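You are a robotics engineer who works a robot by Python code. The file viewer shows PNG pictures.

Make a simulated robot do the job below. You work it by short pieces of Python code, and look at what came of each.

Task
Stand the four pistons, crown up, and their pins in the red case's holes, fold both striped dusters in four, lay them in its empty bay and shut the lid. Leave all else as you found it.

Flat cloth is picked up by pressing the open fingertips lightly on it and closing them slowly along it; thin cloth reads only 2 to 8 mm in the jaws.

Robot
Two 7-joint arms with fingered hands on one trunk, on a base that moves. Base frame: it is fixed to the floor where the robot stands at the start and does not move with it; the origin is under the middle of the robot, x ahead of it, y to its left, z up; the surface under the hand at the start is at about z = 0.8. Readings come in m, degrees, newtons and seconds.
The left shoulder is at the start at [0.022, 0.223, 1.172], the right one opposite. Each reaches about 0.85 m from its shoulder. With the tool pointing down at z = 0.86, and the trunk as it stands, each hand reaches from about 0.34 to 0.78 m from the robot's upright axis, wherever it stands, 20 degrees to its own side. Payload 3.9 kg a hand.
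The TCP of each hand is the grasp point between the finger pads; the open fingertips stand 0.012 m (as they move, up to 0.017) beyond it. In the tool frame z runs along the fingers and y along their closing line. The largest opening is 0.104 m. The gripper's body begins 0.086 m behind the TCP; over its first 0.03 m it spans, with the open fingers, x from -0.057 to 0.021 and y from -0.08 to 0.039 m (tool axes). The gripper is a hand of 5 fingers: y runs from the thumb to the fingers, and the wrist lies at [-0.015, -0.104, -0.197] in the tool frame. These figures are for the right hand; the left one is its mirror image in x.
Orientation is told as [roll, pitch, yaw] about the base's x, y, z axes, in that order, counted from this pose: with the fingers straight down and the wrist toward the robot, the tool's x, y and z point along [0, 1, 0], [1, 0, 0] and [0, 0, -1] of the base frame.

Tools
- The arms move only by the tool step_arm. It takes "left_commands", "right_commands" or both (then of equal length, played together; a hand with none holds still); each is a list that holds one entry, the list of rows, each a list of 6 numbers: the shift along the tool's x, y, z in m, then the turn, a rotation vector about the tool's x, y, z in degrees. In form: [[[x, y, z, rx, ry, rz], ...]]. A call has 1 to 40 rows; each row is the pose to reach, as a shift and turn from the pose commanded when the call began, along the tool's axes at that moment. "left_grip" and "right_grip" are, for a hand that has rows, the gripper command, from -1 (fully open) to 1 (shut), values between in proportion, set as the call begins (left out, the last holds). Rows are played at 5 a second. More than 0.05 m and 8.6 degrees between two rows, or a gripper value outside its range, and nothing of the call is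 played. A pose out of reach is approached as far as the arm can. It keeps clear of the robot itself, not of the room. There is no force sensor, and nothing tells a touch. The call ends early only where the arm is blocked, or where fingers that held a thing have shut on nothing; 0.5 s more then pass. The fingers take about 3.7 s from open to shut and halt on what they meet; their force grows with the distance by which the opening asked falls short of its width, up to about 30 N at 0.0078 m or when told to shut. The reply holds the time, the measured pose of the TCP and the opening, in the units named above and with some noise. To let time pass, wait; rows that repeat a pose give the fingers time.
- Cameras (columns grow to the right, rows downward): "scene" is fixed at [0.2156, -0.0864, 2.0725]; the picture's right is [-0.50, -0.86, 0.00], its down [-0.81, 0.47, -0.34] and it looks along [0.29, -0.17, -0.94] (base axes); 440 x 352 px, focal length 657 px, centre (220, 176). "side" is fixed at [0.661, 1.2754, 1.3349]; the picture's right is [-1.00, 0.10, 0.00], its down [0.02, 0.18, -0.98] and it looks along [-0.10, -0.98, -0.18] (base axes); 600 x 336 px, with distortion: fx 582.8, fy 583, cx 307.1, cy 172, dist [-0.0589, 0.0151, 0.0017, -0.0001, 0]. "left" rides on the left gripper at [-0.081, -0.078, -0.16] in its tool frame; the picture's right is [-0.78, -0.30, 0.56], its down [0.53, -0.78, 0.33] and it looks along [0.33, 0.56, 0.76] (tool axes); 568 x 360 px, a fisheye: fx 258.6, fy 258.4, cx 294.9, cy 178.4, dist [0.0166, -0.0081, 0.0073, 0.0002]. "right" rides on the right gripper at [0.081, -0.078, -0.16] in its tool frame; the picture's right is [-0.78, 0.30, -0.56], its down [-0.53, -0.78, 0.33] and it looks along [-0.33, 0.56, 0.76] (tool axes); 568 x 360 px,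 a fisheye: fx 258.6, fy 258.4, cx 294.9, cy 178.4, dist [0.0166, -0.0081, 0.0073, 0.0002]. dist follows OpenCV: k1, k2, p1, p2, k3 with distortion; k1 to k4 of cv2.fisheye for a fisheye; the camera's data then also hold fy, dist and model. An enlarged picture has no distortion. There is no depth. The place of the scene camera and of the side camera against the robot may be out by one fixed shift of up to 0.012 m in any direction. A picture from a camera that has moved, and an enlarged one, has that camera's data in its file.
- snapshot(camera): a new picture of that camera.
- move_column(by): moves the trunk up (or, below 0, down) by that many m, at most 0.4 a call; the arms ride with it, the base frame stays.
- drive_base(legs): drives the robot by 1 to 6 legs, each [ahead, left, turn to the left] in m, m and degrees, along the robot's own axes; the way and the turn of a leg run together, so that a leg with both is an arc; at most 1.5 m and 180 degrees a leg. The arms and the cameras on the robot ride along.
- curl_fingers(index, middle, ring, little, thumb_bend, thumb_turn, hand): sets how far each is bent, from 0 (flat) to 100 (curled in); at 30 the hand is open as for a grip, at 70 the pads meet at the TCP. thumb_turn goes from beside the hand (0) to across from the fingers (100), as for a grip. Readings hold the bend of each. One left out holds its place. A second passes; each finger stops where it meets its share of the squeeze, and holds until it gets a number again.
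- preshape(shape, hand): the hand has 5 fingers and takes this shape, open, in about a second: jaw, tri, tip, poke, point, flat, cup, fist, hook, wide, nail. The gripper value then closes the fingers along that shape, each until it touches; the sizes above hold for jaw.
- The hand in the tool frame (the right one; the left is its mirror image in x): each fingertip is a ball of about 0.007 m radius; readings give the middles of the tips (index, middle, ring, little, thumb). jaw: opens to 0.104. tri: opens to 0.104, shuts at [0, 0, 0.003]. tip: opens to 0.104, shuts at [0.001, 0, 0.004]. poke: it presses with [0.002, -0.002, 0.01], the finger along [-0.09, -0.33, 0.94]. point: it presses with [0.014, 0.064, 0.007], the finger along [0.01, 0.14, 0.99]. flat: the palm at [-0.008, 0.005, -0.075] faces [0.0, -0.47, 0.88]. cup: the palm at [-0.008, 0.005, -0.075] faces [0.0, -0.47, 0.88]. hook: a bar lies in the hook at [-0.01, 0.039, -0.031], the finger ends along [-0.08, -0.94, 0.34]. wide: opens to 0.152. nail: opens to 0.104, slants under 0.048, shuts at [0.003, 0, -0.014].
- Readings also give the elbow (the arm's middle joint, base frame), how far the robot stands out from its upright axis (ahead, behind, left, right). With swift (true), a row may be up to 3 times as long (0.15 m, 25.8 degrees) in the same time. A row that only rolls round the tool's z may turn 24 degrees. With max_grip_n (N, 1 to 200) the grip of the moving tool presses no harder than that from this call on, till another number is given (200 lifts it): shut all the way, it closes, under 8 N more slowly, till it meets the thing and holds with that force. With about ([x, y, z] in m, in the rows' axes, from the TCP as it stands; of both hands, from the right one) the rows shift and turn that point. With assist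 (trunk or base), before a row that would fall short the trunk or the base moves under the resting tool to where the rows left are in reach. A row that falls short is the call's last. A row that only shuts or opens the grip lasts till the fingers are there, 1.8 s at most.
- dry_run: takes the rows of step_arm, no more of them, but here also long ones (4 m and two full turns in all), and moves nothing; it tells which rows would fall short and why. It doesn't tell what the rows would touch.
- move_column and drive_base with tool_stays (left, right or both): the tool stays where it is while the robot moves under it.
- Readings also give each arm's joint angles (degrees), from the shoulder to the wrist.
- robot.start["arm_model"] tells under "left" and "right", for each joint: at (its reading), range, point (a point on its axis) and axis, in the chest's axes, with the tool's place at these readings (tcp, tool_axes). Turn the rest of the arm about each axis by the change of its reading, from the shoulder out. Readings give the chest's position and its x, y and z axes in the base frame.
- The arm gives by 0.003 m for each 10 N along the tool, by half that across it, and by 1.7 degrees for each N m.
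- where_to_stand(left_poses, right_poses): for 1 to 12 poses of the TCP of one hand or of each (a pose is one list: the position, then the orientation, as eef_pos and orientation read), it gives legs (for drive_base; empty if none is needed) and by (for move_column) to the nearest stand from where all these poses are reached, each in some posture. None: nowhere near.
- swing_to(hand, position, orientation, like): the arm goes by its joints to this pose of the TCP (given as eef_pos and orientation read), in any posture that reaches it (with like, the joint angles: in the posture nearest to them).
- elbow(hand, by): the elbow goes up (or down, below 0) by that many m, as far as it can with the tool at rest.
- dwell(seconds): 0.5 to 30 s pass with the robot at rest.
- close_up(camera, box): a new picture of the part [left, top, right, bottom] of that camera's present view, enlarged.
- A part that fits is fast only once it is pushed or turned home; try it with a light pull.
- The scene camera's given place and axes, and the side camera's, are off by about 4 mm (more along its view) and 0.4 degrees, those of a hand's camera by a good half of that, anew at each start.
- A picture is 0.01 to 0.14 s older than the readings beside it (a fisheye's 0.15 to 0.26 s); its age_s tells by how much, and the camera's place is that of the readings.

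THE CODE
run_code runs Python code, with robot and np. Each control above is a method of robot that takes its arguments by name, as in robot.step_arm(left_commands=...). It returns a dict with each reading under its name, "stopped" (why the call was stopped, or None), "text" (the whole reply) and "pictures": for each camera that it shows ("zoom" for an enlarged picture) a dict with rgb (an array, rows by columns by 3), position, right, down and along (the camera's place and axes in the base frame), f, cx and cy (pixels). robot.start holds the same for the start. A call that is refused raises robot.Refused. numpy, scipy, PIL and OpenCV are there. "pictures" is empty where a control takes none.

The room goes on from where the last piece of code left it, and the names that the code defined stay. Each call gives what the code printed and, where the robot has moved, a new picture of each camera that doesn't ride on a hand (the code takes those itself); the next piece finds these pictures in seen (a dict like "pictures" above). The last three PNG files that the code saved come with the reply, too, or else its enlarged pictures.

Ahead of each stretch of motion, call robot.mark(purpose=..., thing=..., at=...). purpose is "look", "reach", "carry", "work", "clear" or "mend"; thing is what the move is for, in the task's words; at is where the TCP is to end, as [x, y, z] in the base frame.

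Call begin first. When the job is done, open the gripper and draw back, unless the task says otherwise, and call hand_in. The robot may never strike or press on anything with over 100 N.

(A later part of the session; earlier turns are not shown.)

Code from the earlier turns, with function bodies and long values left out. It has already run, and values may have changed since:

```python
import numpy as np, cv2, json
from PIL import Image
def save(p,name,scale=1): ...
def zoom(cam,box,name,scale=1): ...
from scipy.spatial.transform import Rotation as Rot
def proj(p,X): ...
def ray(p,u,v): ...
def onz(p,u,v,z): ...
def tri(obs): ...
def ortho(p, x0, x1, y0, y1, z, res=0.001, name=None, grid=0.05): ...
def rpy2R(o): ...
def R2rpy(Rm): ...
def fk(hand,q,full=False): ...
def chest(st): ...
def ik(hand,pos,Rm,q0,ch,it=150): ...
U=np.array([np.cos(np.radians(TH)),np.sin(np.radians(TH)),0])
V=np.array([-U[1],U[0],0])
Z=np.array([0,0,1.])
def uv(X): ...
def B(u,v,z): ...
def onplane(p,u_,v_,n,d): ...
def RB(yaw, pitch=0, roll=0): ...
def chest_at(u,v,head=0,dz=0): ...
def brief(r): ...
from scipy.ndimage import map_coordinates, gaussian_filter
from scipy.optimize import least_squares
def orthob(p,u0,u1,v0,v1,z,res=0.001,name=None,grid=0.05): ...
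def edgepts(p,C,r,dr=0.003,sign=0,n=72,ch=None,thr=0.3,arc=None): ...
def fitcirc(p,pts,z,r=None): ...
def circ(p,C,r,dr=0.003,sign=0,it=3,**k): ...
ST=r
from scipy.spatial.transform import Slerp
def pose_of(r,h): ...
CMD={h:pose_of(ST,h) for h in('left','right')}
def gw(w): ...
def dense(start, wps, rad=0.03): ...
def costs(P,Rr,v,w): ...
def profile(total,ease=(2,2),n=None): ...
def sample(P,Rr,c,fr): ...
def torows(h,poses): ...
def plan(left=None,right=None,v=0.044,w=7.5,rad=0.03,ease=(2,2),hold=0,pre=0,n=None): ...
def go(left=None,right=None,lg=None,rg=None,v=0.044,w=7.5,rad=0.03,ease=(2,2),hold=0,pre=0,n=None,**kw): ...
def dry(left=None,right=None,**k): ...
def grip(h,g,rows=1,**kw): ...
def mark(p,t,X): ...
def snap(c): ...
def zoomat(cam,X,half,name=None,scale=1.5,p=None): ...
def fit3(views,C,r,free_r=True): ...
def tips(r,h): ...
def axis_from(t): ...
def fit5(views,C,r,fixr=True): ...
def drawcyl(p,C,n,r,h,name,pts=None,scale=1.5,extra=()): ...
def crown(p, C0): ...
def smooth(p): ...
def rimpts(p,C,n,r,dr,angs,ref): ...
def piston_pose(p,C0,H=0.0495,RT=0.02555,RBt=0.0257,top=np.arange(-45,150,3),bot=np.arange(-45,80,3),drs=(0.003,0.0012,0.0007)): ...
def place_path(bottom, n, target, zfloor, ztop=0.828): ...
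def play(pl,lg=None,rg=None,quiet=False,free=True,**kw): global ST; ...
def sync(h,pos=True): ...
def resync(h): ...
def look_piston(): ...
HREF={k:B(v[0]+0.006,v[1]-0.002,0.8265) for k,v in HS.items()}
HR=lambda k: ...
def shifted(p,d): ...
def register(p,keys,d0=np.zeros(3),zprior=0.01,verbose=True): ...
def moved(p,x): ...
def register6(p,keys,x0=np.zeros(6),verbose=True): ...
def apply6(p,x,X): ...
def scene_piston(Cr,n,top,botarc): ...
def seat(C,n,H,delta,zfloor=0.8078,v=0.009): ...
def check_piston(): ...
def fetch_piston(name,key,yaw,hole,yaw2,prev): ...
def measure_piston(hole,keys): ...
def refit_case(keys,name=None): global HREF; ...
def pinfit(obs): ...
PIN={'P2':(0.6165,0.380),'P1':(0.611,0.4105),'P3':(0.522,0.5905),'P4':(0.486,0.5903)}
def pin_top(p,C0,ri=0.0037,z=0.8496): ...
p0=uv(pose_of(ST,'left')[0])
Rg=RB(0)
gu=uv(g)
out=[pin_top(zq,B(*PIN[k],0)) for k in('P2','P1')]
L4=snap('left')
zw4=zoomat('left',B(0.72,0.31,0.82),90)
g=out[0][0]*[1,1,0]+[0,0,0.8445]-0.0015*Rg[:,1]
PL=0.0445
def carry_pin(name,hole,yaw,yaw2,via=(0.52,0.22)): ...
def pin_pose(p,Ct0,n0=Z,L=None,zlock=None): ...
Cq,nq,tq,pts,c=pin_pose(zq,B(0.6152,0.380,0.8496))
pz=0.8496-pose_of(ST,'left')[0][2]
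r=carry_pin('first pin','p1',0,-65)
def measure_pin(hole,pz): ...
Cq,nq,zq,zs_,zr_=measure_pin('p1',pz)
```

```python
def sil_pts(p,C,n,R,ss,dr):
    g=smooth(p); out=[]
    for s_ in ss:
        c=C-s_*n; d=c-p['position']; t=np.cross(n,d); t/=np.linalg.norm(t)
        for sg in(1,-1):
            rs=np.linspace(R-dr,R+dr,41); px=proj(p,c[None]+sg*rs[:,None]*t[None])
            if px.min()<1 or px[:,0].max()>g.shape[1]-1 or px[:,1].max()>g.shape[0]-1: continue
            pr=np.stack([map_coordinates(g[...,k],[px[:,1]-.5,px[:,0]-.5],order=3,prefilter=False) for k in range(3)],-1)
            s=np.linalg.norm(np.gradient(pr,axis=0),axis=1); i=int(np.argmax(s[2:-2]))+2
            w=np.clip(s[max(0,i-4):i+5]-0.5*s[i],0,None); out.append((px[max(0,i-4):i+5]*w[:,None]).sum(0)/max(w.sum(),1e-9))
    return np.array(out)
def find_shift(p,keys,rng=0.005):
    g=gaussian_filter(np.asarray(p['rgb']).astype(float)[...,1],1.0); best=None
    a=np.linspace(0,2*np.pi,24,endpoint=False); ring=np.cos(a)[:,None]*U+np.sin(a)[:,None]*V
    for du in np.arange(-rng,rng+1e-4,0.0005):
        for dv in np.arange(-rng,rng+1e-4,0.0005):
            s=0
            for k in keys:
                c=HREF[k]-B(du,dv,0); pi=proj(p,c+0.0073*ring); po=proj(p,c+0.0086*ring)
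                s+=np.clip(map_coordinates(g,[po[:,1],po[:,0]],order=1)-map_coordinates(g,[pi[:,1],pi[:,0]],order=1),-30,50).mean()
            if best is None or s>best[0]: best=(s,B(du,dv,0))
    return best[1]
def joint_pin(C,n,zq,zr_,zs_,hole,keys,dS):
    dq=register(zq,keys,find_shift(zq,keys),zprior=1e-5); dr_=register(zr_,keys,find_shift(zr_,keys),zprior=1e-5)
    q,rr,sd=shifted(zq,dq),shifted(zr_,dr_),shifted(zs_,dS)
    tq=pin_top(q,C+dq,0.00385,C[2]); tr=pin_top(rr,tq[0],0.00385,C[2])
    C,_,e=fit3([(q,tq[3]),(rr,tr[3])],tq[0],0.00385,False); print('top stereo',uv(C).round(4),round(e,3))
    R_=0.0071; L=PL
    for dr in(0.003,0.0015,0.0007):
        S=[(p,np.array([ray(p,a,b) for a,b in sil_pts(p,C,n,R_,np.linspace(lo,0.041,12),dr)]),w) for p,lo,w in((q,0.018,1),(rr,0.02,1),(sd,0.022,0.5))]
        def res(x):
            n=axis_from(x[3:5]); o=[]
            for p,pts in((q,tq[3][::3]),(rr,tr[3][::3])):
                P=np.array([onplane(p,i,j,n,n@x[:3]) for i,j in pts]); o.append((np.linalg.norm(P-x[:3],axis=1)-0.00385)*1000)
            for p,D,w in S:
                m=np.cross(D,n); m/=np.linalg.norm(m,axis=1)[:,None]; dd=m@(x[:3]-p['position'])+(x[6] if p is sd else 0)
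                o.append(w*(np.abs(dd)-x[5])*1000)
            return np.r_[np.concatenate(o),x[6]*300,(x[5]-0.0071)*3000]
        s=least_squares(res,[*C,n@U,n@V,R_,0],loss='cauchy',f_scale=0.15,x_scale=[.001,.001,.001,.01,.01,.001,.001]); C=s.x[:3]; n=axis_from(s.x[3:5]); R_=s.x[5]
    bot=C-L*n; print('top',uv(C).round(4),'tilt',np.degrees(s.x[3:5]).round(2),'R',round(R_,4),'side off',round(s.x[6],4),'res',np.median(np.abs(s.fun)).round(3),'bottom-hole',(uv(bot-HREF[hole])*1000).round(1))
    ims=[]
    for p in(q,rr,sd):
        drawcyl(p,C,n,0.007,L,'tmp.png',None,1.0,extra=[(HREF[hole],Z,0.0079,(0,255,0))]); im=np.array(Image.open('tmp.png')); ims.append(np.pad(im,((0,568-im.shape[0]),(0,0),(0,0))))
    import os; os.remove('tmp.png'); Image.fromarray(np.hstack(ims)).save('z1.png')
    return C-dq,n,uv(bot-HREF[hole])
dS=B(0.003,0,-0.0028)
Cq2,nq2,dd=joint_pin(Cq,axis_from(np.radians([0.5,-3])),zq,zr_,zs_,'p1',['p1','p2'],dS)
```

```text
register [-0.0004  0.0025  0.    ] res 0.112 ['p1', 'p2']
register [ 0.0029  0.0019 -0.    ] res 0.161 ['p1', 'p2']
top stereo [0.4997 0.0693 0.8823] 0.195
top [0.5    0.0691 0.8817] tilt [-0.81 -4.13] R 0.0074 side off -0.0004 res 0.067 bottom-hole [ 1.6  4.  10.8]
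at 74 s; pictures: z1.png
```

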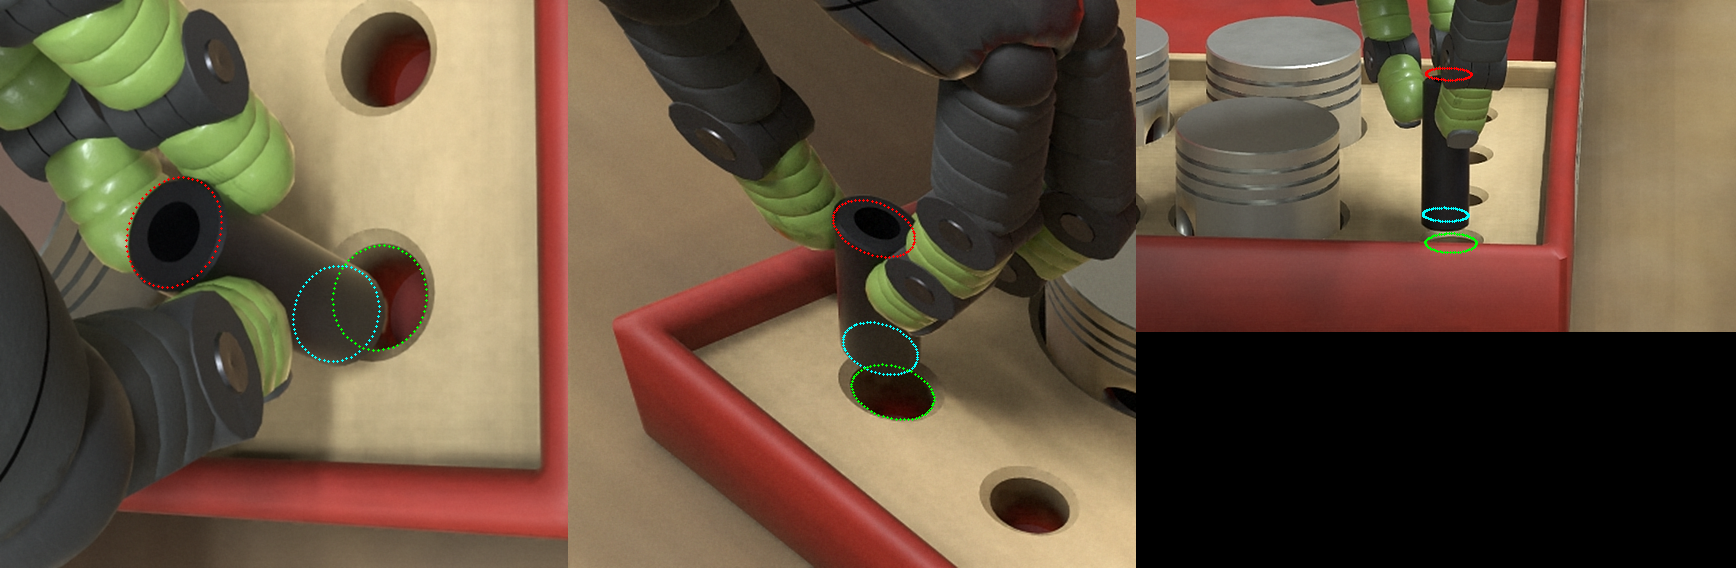

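```python
PL=0.0455
def seat_pin(C,n,dd,zfloor=0.809):
    sync('left'); bot=C-PL*n; p0=CMD['left'][0]
    dR=Rot.from_rotvec(np.cross(n,Z)).as_matrix(); off=dR@(p0-bot); Rn=dR@CMD['left'][1]; t=bot-B(dd[0],dd[1],0)
    a=np.r_[t[:2],0.8325]+off; b=np.r_[t[:2],zfloor]+off
    poses=[((CMD['left'][0]+a)/2+[0,0,0.001],Slerp([0,1],Rot.from_matrix([CMD['left'][1],Rn]))(0.6).as_matrix()),(a,Rn)]+[(a+(b-a)*f,Rn) for f in(0.1,0.28,0.52,0.78,1)]
    return play({'left':poses},free=False)
r=seat_pin(Cq2,nq2,dd); print(r['left_fingertips'])
pc=pose_of(ST,'left')[0]
zoomat('left',pc-[0,0,0.01],45,'z1.png'); zoomat('side',pc-[0,0,0.01],22,'z2.png'); zoomat('right',pc-[0,0,0.01],22,'z3.png');
```

```text
left 7 rows -> [0.4986 0.0673 0.8505] err mm [0.3 0.4 0.4] deg [0.1 0.  0. ] w 0.0054 q [77, 16, -96, 100, -122, 45, -151]
[[-0.0087, 0.0091, 0.0048], [0.009, 0.01, 0.0034], [0.0255, -0.004, -0.0647], [0.0371, -0.0049, -0.0695], [0.0, -0.0119, 0.0032]]
at 76 s; pictures: scene, side, z1.png, z2.png, z3.png
```

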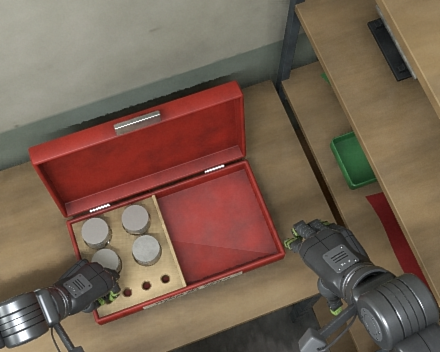

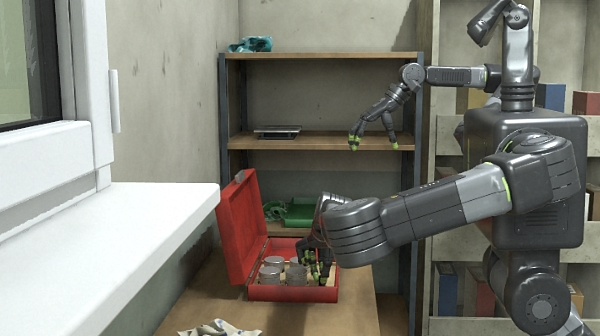

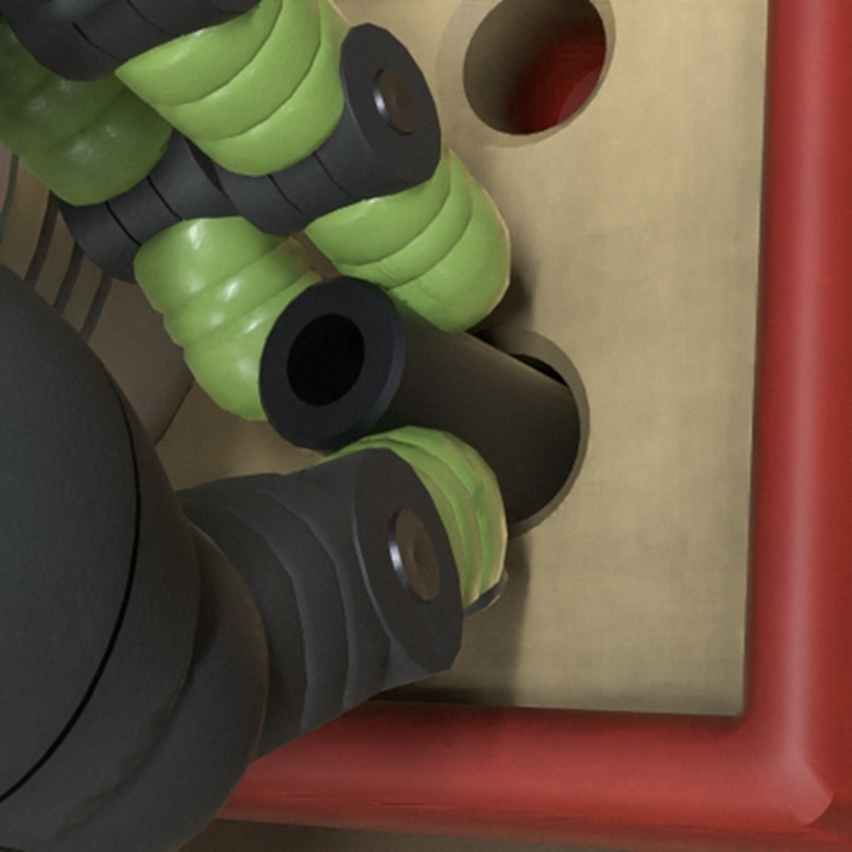

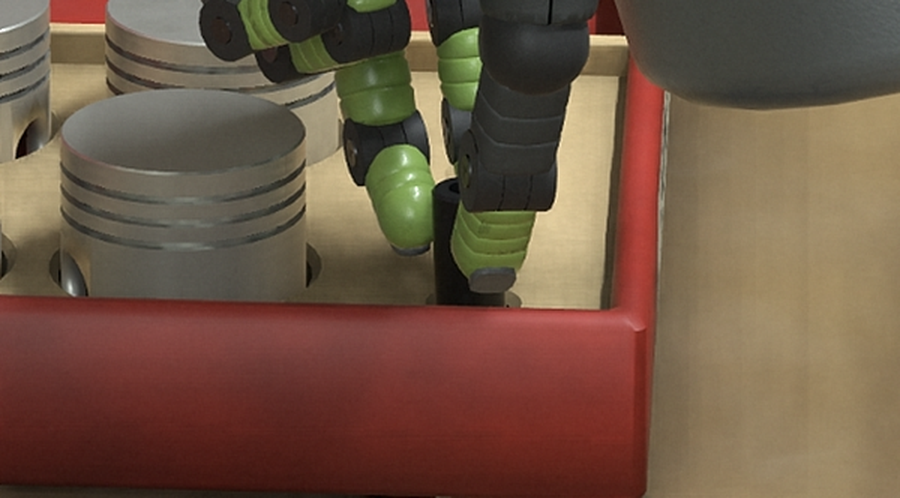

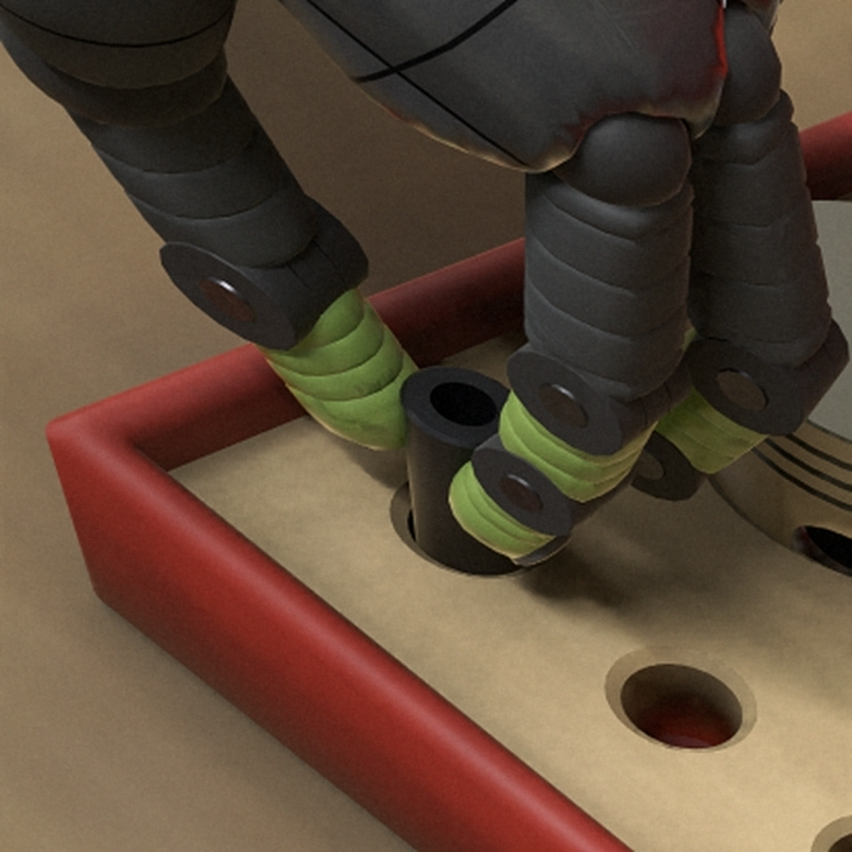

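```python
def fetch_pin(name,key,yaw,prev,hole,yaw2,via=(0.53,0.22)):
    global pz
    p0=uv(pose_of(ST,'left')[0])
    mark('clear',prev,B(p0[0],p0[1],0.9))
    grip('left',gw(0.023),rows=3,quiet=True); sync('left')
    Rg=RB(yaw); g=B(*PIN[key],0.872)-0.0015*Rg[:,1]; gu=uv(g)
    mark('reach',name,g-[0,0,0.027])
    r=go([(B(p0[0],p0[1],0.905),CMD['left'][1],0.025),(B(via[0],via[1],0.91),RB((yaw+2*yaw2)/3)),(B(gu[0],gu[1],0.91),Rg,0.03),(g,Rg)],lg=gw(0.026),ease=(2,3))
    if r['stopped']: return
    zq=zoomat('left',B(*PIN[key],0.85),45); o=pin_top(zq,B(*PIN[key],0),0.00385); print('pin',uv(o[0]).round(4),o[1:3])
    if o[2]>0.0001: save(zq,'z1.png'); print('unsure'); return
    sync('left'); g=o[0]*[1,1,0]+[0,0,0.8445]-0.0015*Rg[:,1]
    r=go([(g,Rg)],v=0.015,ease=(1,1),lg=gw(0.026))
    r=grip('left',1,rows=1,max_grip_n=6); print(r['left_fingertips'])
    if not 0.003<r['left_width']<0.012: print('odd width'); zoomat('left',g,45,'z1.png'); return
    pz=0.8496-pose_of(ST,'left')[0][2]
    sync('left'); gu=uv(CMD['left'][0]); R2=RB(yaw2); R2=Rot.from_rotvec(np.radians(3)*np.cross(R2[:,1],Z)).as_matrix()@R2
    h=HREF[hole]+B(0.0,-0.0015,0.0515)-0.0005*R2[:,1]; hu=uv(h)
    mark('carry',name,h-[0,0,0.03])
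    wp=[(B(gu[0],gu[1],0.915),Rg,0.012),(B(via[0],via[1],0.918),RB((yaw+3*yaw2)/4)),(B(hu[0],hu[1],0.915),R2,0.012),(h,R2)]
    r=go(wp,ease=(2,3)); print(r['left_fingertips'])
    return r
def sight_pin(hole,keys):
    pc,Rm=pose_of(ST,'left'); zq=zoomat('left',pc-[0,0,0.02],45); zs_=zoomat('side',pc-[0,0,0.025],22); zr_=zoomat('right',pc-[0,0,0.025],22)
    return joint_pin(pc+0.001*Rm[:,1]+[0,0,pz],Z,zq,zr_,zs_,hole,keys,dS)
r=fetch_pin('second pin','P1',-20,'first pin','p2',-65)
if r: Cq2,nq2,dd=sight_pin('p2',['p2','p3'])
```

```text
left 13 rows -> [0.609  0.4111 0.8723] err mm [-0.6  0.1  0.3] deg [ 0.1 -0.2 -0.3] w 0.0259 q [79, 57, -92, 106, -124, 49, -140]
pin [0.6093 0.4103 0.8496] (np.float64(0.003853769332900192), 1.0782973959788233e-05)
left 3 rows -> [0.6083 0.4108 0.8441] err mm [ 0.4  0.  -0.4] deg [ 0.2 -0.2 -0.3] w 0.0259 q [76, 56, -93, 104, -128, 46, -139]
left 1 rows -> [0.6089 0.4109 0.844 ] err mm [ 1.   0.1 -0.5] deg [ 0.1 -0.2 -0.3] w 0.0073 q [76, 56, -93, 104, -127, 46, -139]
[[-0.0087, 0.0126, 0.0036], [0.0094, 0.0092, 0.0042], [0.0245, -0.0058, -0.0643], [0.0371, -0.0059, -0.0702], [0.0005, -0.0096, 0.0029]]
left 14 rows -> [0.4977 0.0285 0.8773] err mm [-0.3 -0.8 -0.7] deg [ 0.   0.2 -0.1] w 0.0073 q [80, 9, -95, 97, -123, 49, -148]
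[[-0.0087, 0.0126, 0.0036], [0.0094, 0.0092, 0.0042], [0.0252, -0.0039, -0.066], [0.0371, -0.0059, -0.0702], [-0.0008, -0.0104, 0.0026]]
register [-0.0003  0.0029  0.    ] res 0.129 ['p2', 'p3']
register [ 0.0028  0.0026 -0.    ] res 0.173 ['p2', 'p3']
top stereo [0.4985 0.0288 0.884 ] 0.125
top [0.499  0.0285 0.8832] tilt [0.08 1.06] R 0.0073 side off 0.0001 res 0.106 bottom-hole [ 0.7 -2.7 11.2]
at 87 s; pictures: scene, side, z1.png
```

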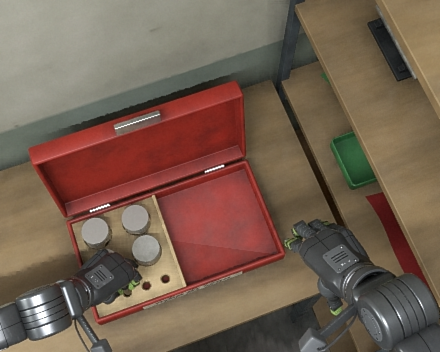

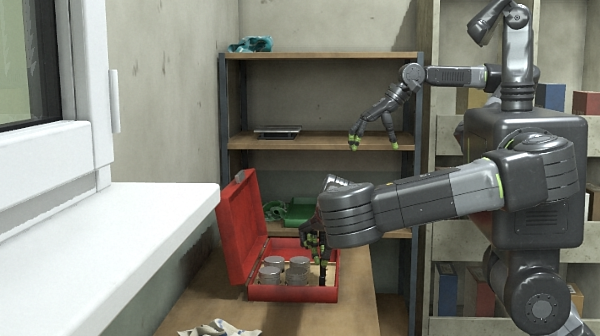

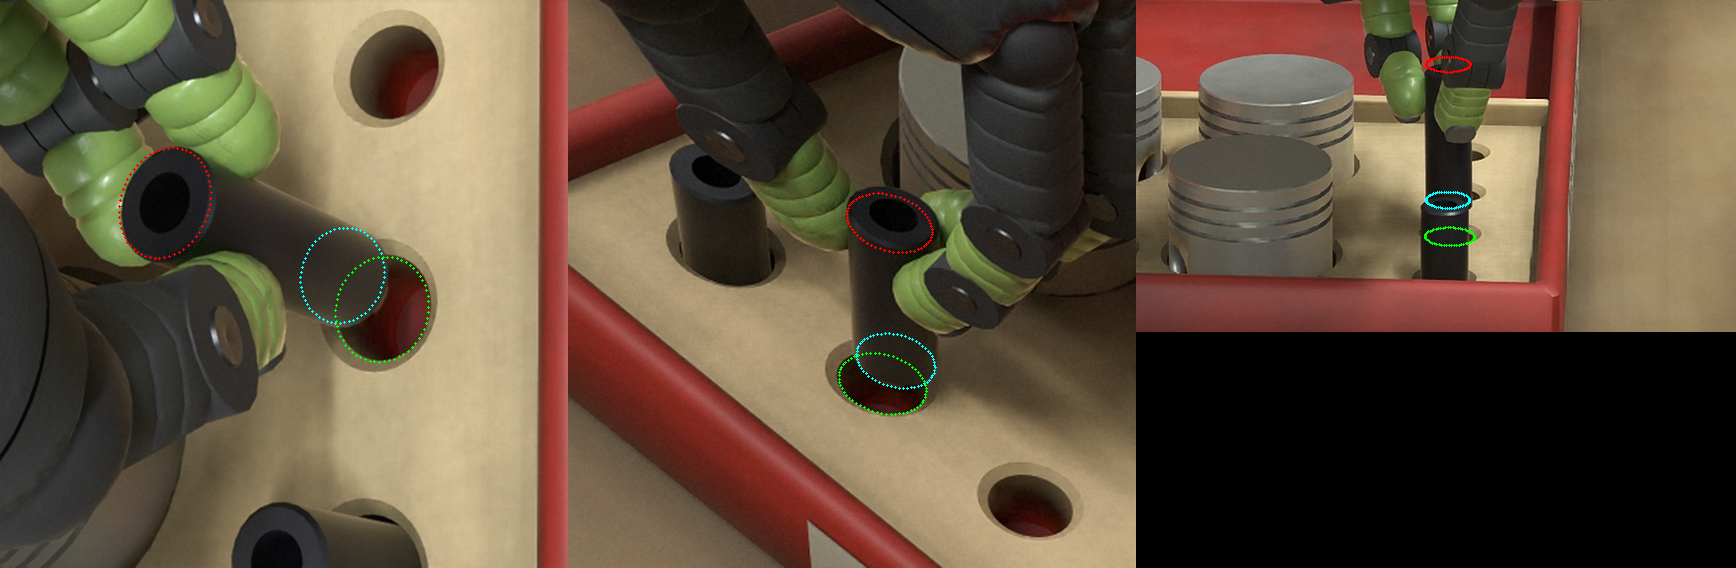

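```python
r=seat_pin(Cq2,nq2,dd+[0.0002,0,0]); print(r['left_fingertips'])
pc=pose_of(ST,'left')[0]
zoomat('left',pc-[0,0,0.01],45,'z1.png'); zoomat('right',pc-[0,0,0.01],25,'z3.png')
p0=uv(pc)
for yaw in(-40,-50,40):
    Rg=RB(yaw); g=B(*PIN['P4'],0.845); gu=uv(g)
    print(yaw); dry([(B(p0[0],p0[1],0.905),CMD['left'][1],0.025),(B(0.52,0.25,0.91),RB((yaw-130)/3)),(B(gu[0],gu[1],0.91),Rg,0.03),(g,Rg)])
    print(ik('left',g,Rg,[70,80,-88,120,-125,43,-140],chest(ST)))
```

```text
left 7 rows -> [0.4966 0.0304 0.8493] err mm [-0.1 -0.   0.7] deg [-0.  -0.2 -0.1] w 0.0073 q [78, 8, -97, 96, -126, 48, -147]
[[-0.0087, 0.0126, 0.0036], [0.0094, 0.0092, 0.0042], [0.0252, -0.0039, -0.066], [0.0371, -0.0059, -0.0702], [-0.0008, -0.0104, 0.0026]]
-40
left hand would fall short: row 12, 13, 14, 15, 16, 17, 18 (row 12: joint 3, 7 at its end (1 is at the shoulder); short by 0.039 m and 2.0 degrees; another posture of the arm reaches the last pose; with assist the robot looks for a place from which the rows are in reach)
left fingertips at the last pose, as now bent (base frame): [[0.572, 0.494, 0.841], [0.583, 0.509, 0.841], [0.587, 0.529, 0.91], [0.595, 0.538, 0.915], [0.563, 0.518, 0.842]]
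(array([ 113.59814617,   86.52748858, -140.04729734,  116.21997995,
       -118.04391371,   28.14608411, -170.        ]), 0.05010707547984985, array([0.26483286, 0.70190587, 1.17026127]))
-50
left hand would fall short: row 10, 11, 12, 13, 14, 15, 16, 17, 18 (row 10: joint 3, 7 at its end (1 is at the shoulder); short by 0.011 m and 0.0 degrees; another posture of the arm reaches the last pose; with assist the robot looks for a place from which the rows are in reach)
left fingertips at the last pose, as now bent (base frame): [[0.569, 0.494, 0.841], [0.583, 0.506, 0.841], [0.59, 0.526, 0.91], [0.599, 0.534, 0.915], [0.565, 0.519, 0.842]]
(array([ 111.00280953,   84.67528567, -139.85878198,  117.1254242 ,
       -124.20408621,   26.07925296, -170.        ]), 0.07313359552692202, array([0.27440367, 0.69923833, 1.17206956]))
40
every row is in reach
left fingertips at the last pose, as now bent (base frame): [[0.586, 0.508, 0.841], [0.574, 0.522, 0.841], [0.554, 0.529, 0.91], [0.546, 0.538, 0.915], [0.561, 0.504, 0.842]]
(array([  64.63119753,   80.51112547,  -87.33326237,  124.29305961,
       -146.83080517,   73.78759536,  -82.21606404]), 2.9415574024336082e-05, array([0.29335479, 0.69123705, 1.13928222]))
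at 90 s; pictures: scene, side, z1.png, z3.png
```

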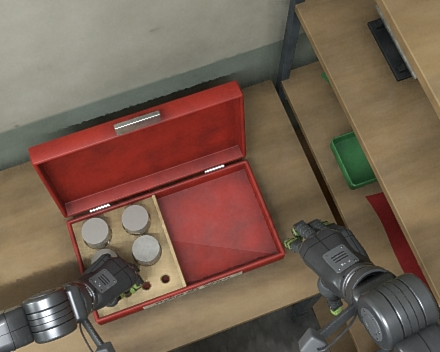

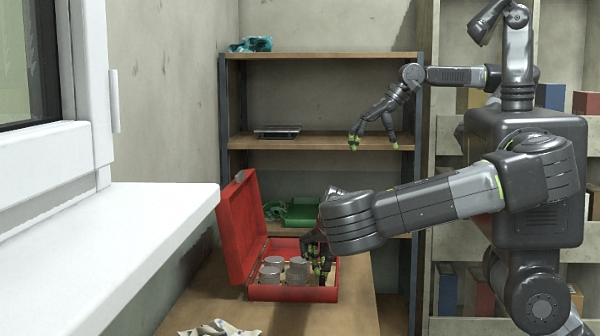

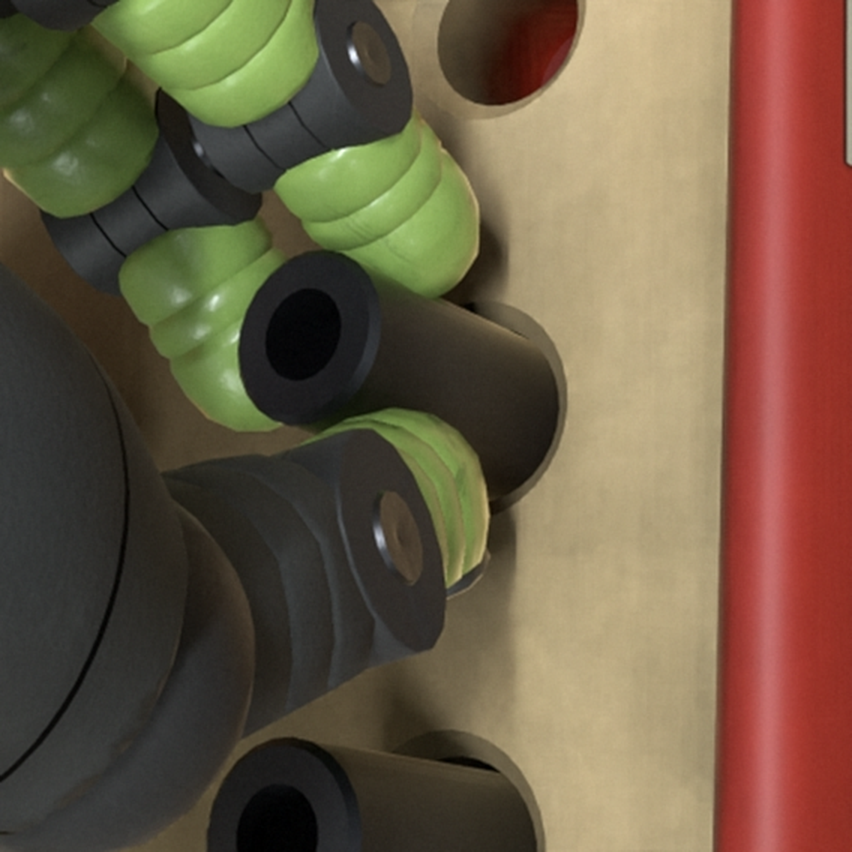

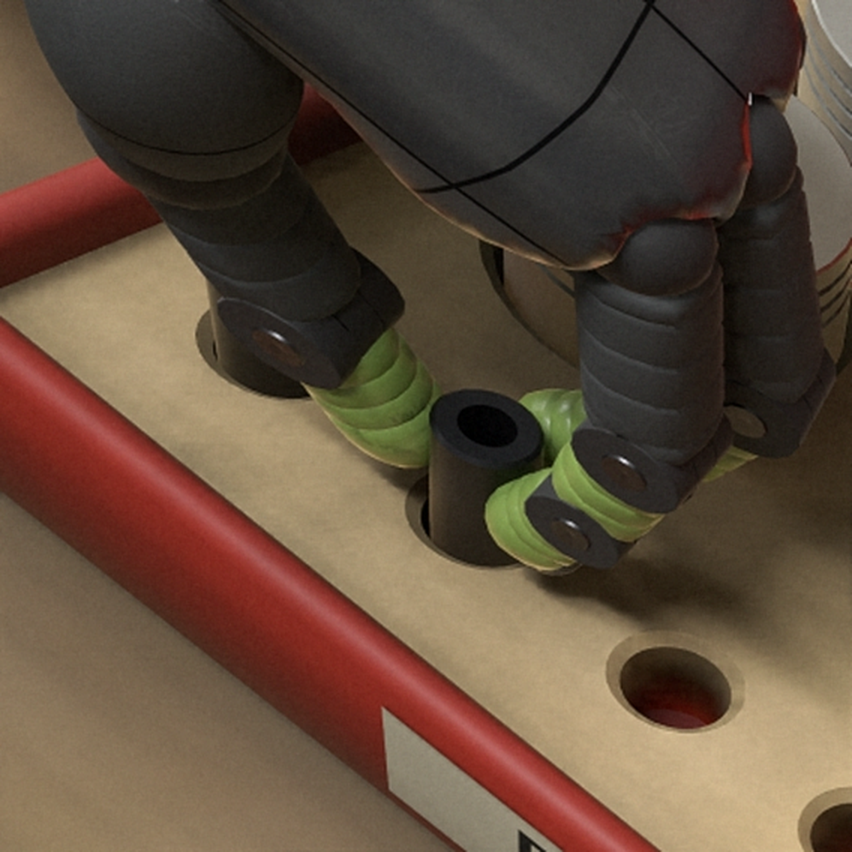

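```python
r=fetch_pin('third pin','P3',42,'second pin','p3',-65,via=(0.51,0.2))
if r: Cq2,nq2,dd=sight_pin('p3',['p3','p4'])
```

```text
left 19 rows -> [0.5213 0.5896 0.8712] err mm [ 0.5  0.1 -0.8] deg [ 0.  -0.2 -0.2] w 0.0252 q [72, 76, -88, 120, -141, 78, -85]
pin [0.5196 0.5926 0.8496] (np.float64(0.003858539100908897), 9.289786487158818e-06)
left 3 rows -> [0.5186 0.5918 0.8449] err mm [0.1 0.2 0.4] deg [ 0.  -0.2 -0.3] w 0.0252 q [69, 76, -89, 118, -144, 75, -83]
left 1 rows -> [0.5183 0.5917 0.8452] err mm [-0.2  0.1  0.7] deg [ 0.  -0.2 -0.2] w 0.0065 q [69, 76, -89, 118, -145, 75, -83]
[[-0.0087, 0.0092, 0.0041], [0.0094, 0.0079, 0.0034], [0.0247, -0.0078, -0.0597], [0.0357, -0.0079, -0.0658], [-0.001, -0.0121, 0.0026]]
left 21 rows -> [ 0.4974 -0.0084  0.878 ] err mm [0.3 0.4 0. ] deg [0.3 0.2 0.1] w 0.0047 q [80, 2, -94, 91, -123, 50, -147]
[[-0.0087, 0.0092, 0.0041], [0.0075, 0.0086, 0.0042], [0.0254, -0.0058, -0.0651], [0.0371, -0.0062, -0.0695], [-0.001, -0.0121, 0.0026]]
register [-0.0007  0.0011  0.    ] res 0.106 ['p3', 'p4']
register [ 0.0029  0.002  -0.    ] res 0.163 ['p3', 'p4']
top stereo [ 0.4979 -0.0083  0.8818] 0.271
top [ 0.4978 -0.0084  0.8816] tilt [-1.75  3.14] R 0.0073 side off 0.0001 res 0.08 bottom-hole [ 1.9 -3.2  9.7]
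at 104 s; pictures: scene, side, z1.png
```

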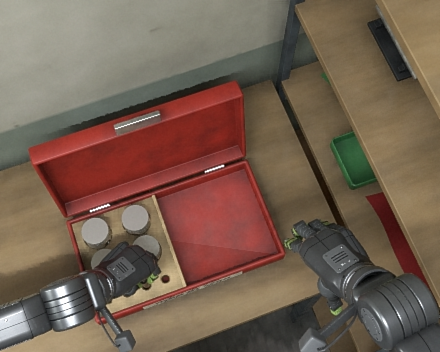

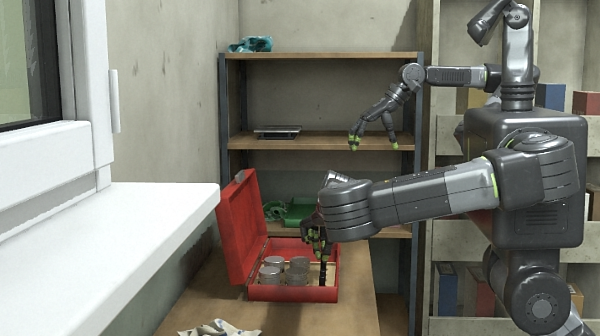

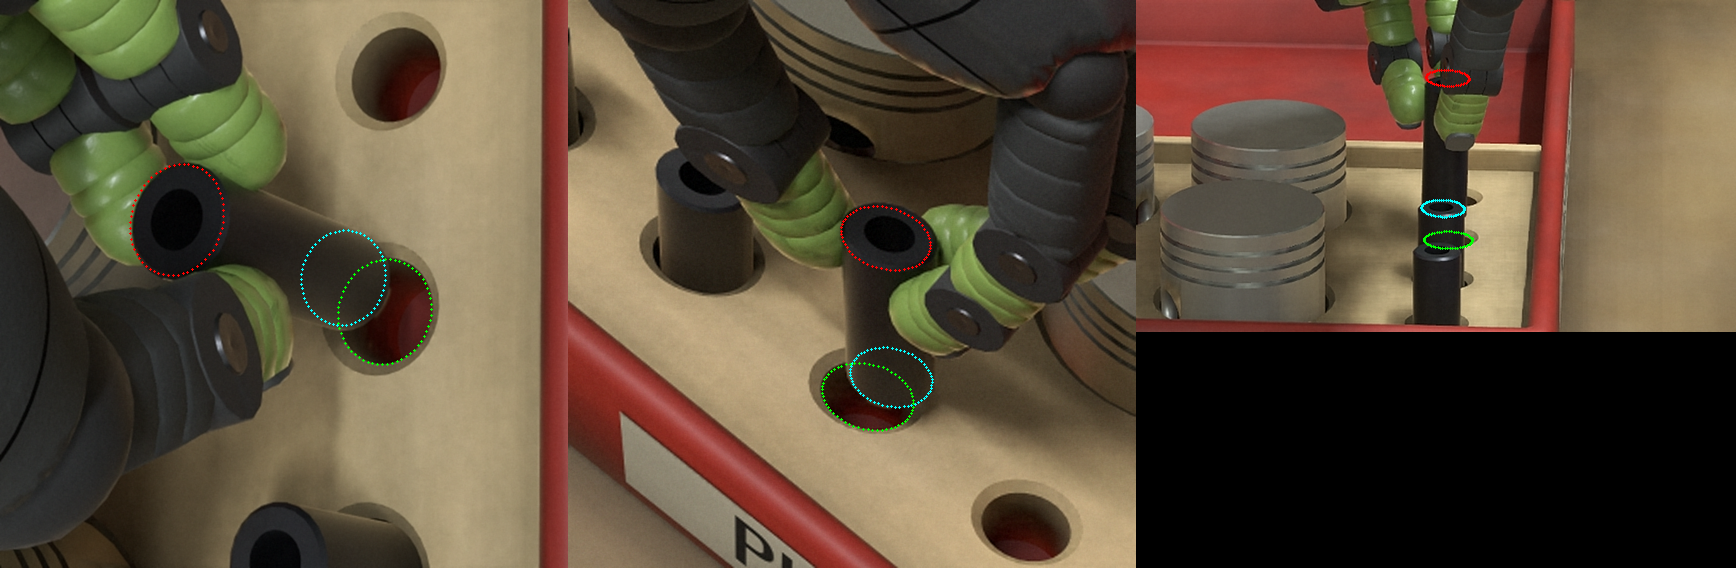

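```python
r=seat_pin(Cq2,nq2,dd); print(r['left_fingertips'])
pc=pose_of(ST,'left')[0]
zoomat('left',pc-[0,0,0.01],45,'z1.png',1); zoomat('right',pc-[0,0,0.01],25,'z3.png',1);
```

```text
left 7 rows -> [ 0.4972 -0.0075  0.8507] err mm [ 0.4  0.  -0.3] deg [-0.2  0.3  0.1] w 0.0047 q [78, 0, -96, 87, -121, 50, -150]
[[-0.0087, 0.0092, 0.0041], [0.0075, 0.0086, 0.0042], [0.0254, -0.0058, -0.0651], [0.0371, -0.0062, -0.0695], [-0.001, -0.0121, 0.0026]]
at 106 s; pictures: scene, side, z1.png, z3.png
```

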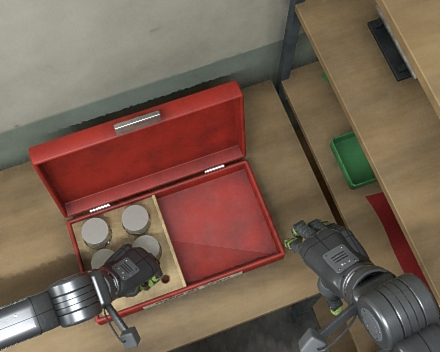

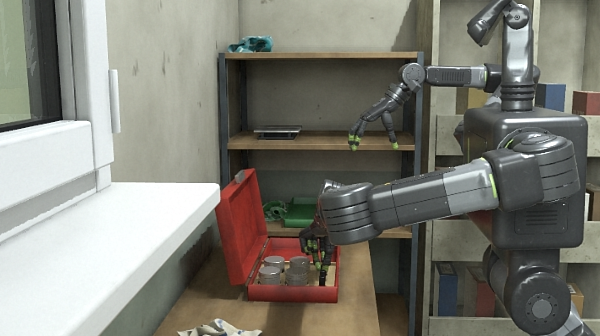

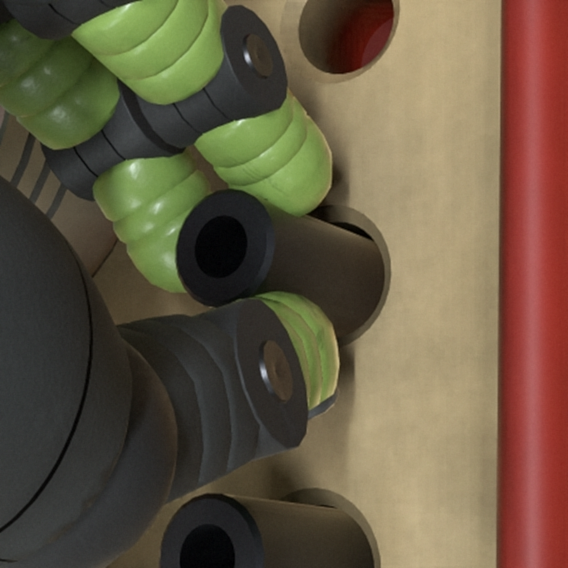

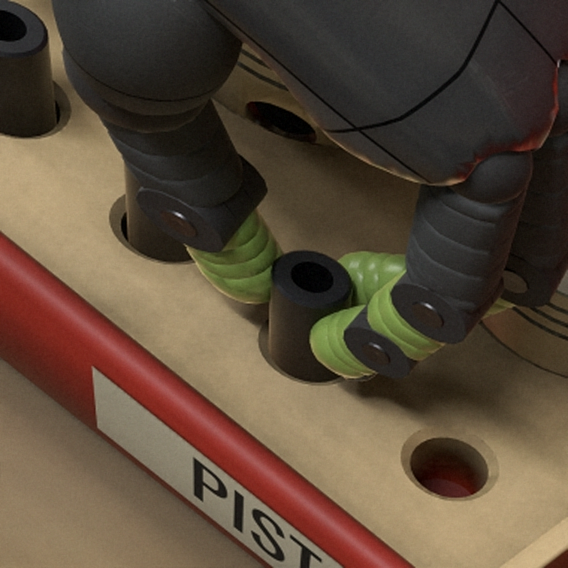

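```python
PIN['P4']=(0.4845,0.5915)
_zoomat=zoomat; EXTRA={}
def zoomat(cam,X,half,name=None,scale=1.5,p=None):
    if cam=='left' and 'want' in EXTRA:
        EXTRA.pop('want'); EXTRA['full']=snap('left'); EXTRA['y']=_zoomat('left',B(0.76,0.55,0.815),75)
    return _zoomat(cam,X,half,name,scale,p)
EXTRA['want']=1
r=fetch_pin('fourth pin','P4',0,'third pin','p4',-65,via=(0.50,0.2))
zoomat=_zoomat
if r: Cq2,nq2,dd=sight_pin('p4',['p4'])
save(EXTRA['y'],'z2.png',1.6)
```

```text
left 18 rows -> [0.4831 0.5913 0.8717] err mm [ 0.1 -0.2 -0.3] deg [-0.2  0.   0.2] w 0.0267 q [72, 92, -91, 122, -129, 42, -133]
pin [0.4843 0.5925 0.8496] (np.float64(0.0038746892571760935), 1.0413513441259476e-05)
left 3 rows -> [0.4821 0.593  0.8445] err mm [-0.7  0.6  0. ] deg [-0.2  0.1  0.2] w 0.0267 q [69, 90, -93, 120, -134, 38, -129]
left 1 rows -> [0.4823 0.5924 0.8445] err mm [-0.6 -0.1  0. ] deg [-0.2  0.   0.2] w 0.0077 q [69, 90, -93, 120, -134, 38, -128]
[[-0.0088, 0.0078, 0.0032], [0.009, 0.0082, 0.0041], [0.0251, -0.0075, -0.0585], [0.0359, -0.0079, -0.065], [0.0003, -0.015, 0.003]]
left 20 rows -> [ 0.4972 -0.0465  0.8782] err mm [0.8 0.4 0.2] deg [-0.2  0.2 -0. ] w 0.0069 q [80, -4, -94, 84, -122, 50, -148]
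[[-0.0088, 0.0078, 0.0032], [0.0077, 0.0086, 0.0044], [0.0253, -0.0036, -0.0648], [0.0372, -0.0059, -0.0702], [0.0001, -0.0146, 0.0031]]
register [-0.0014  0.0012 -0.    ] res 0.035 ['p4']
register [ 0.0028  0.002  -0.    ] res 0.109 ['p4']
top stereo [ 0.4969 -0.0442  0.883 ] 0.279
top [ 0.4968 -0.0443  0.8827] tilt [-1.56  4.83] R 0.0073 side off -0.0002 res 0.089 bottom-hole [ 1.5 -2.3 10.9]
at 121 s; pictures: scene, side, z1.png, z2.png
```

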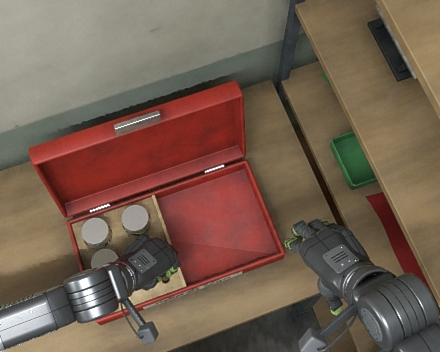

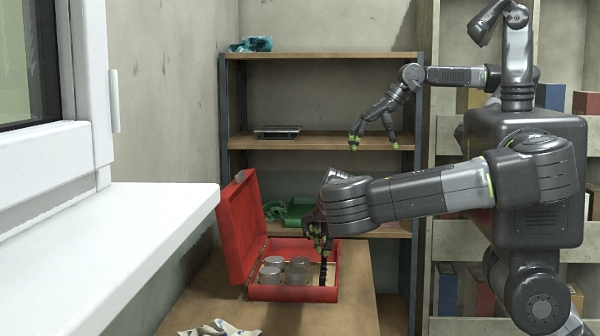

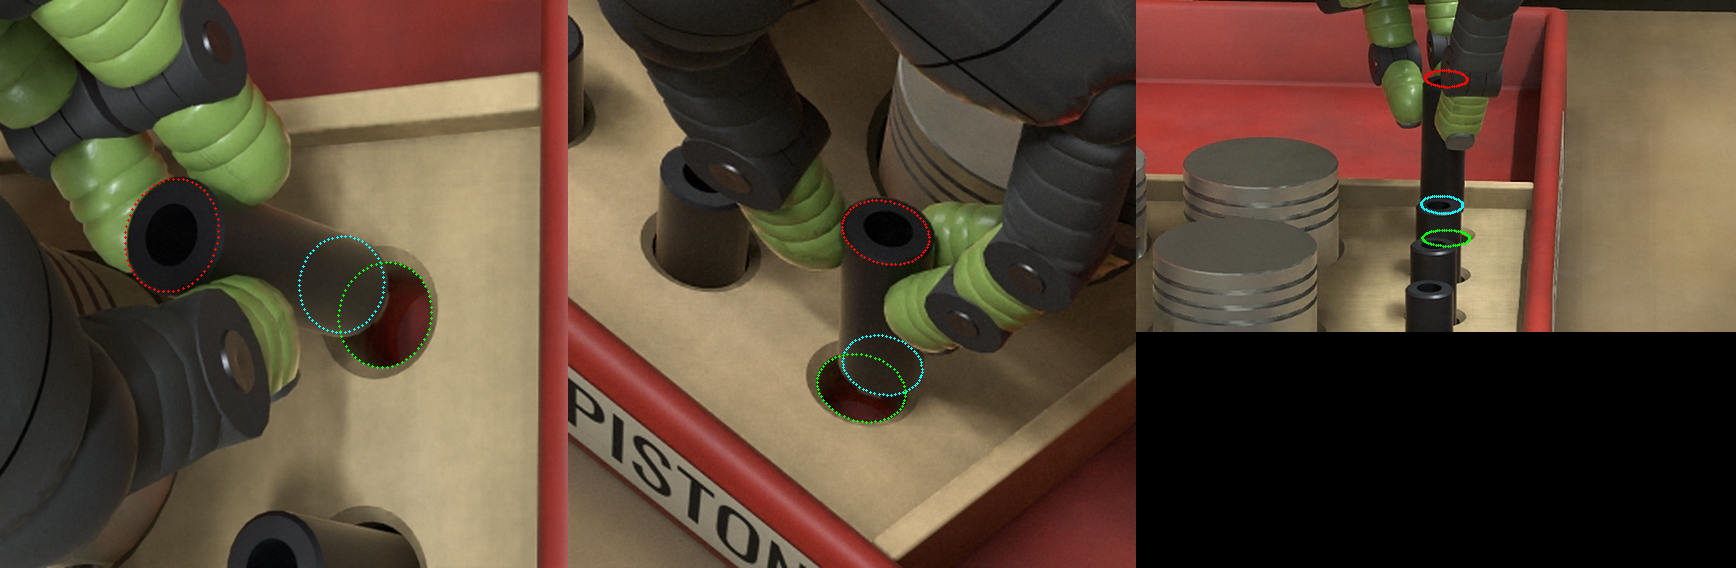

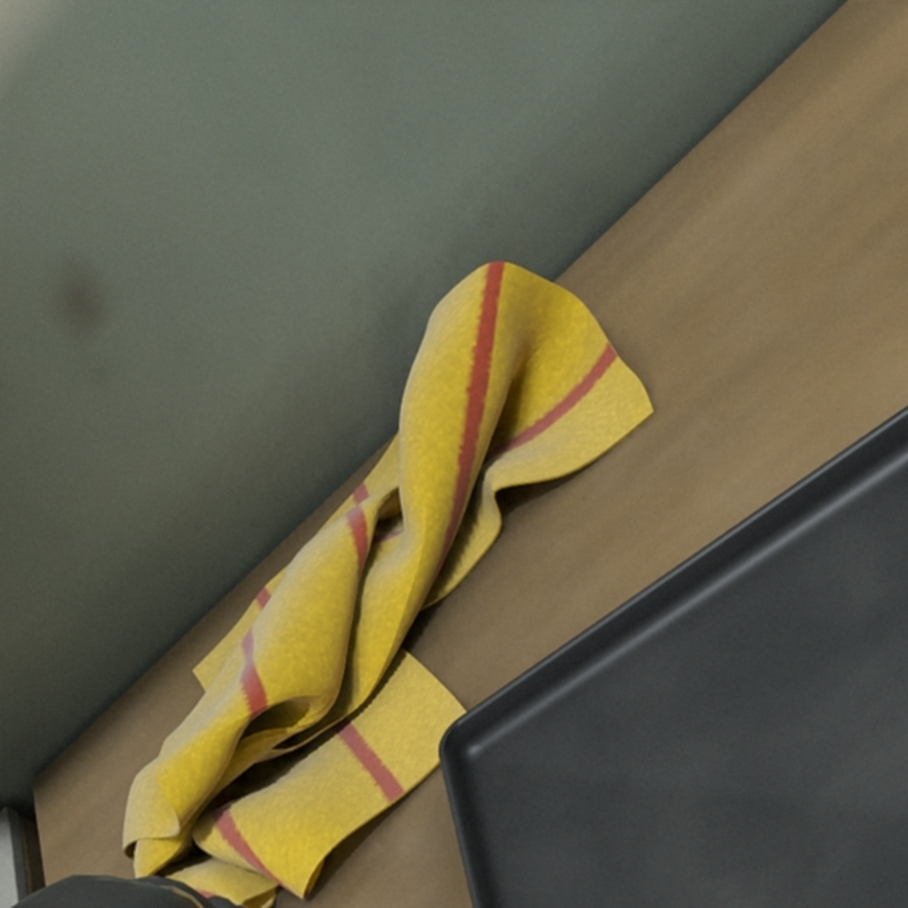

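```python
r=seat_pin(Cq2,nq2,dd); print(r['left_fingertips'])
pc=pose_of(ST,'left')[0]
a=zoomat('left',pc-[0,0,0.01],45); b=zoomat('right',pc-[0,0,0.01],25)
Image.fromarray(np.hstack([a['rgb'],b['rgb']]).astype(np.uint8)).save('z1.png')
save(zw4,'z2.png',1.7)
orthob(zw4,0.62,0.85,0.2,0.45,0.82,0.0003,'z3.png',0.02);
```

```text
left 7 rows -> [ 0.4968 -0.0476  0.8497] err mm [ 0.1  0.1 -0.2] deg [-0.1  0.3  0.1] w 0.0072 q [77, -8, -95, 78, -120, 52, -152]
[[-0.0088, 0.0078, 0.0032], [0.0077, 0.0086, 0.0044], [0.0253, -0.0036, -0.0648], [0.0372, -0.0059, -0.0702], [0.0001, -0.0146, 0.0031]]
at 123 s; pictures: scene, side, z1.png, z2.png, z3.png
```

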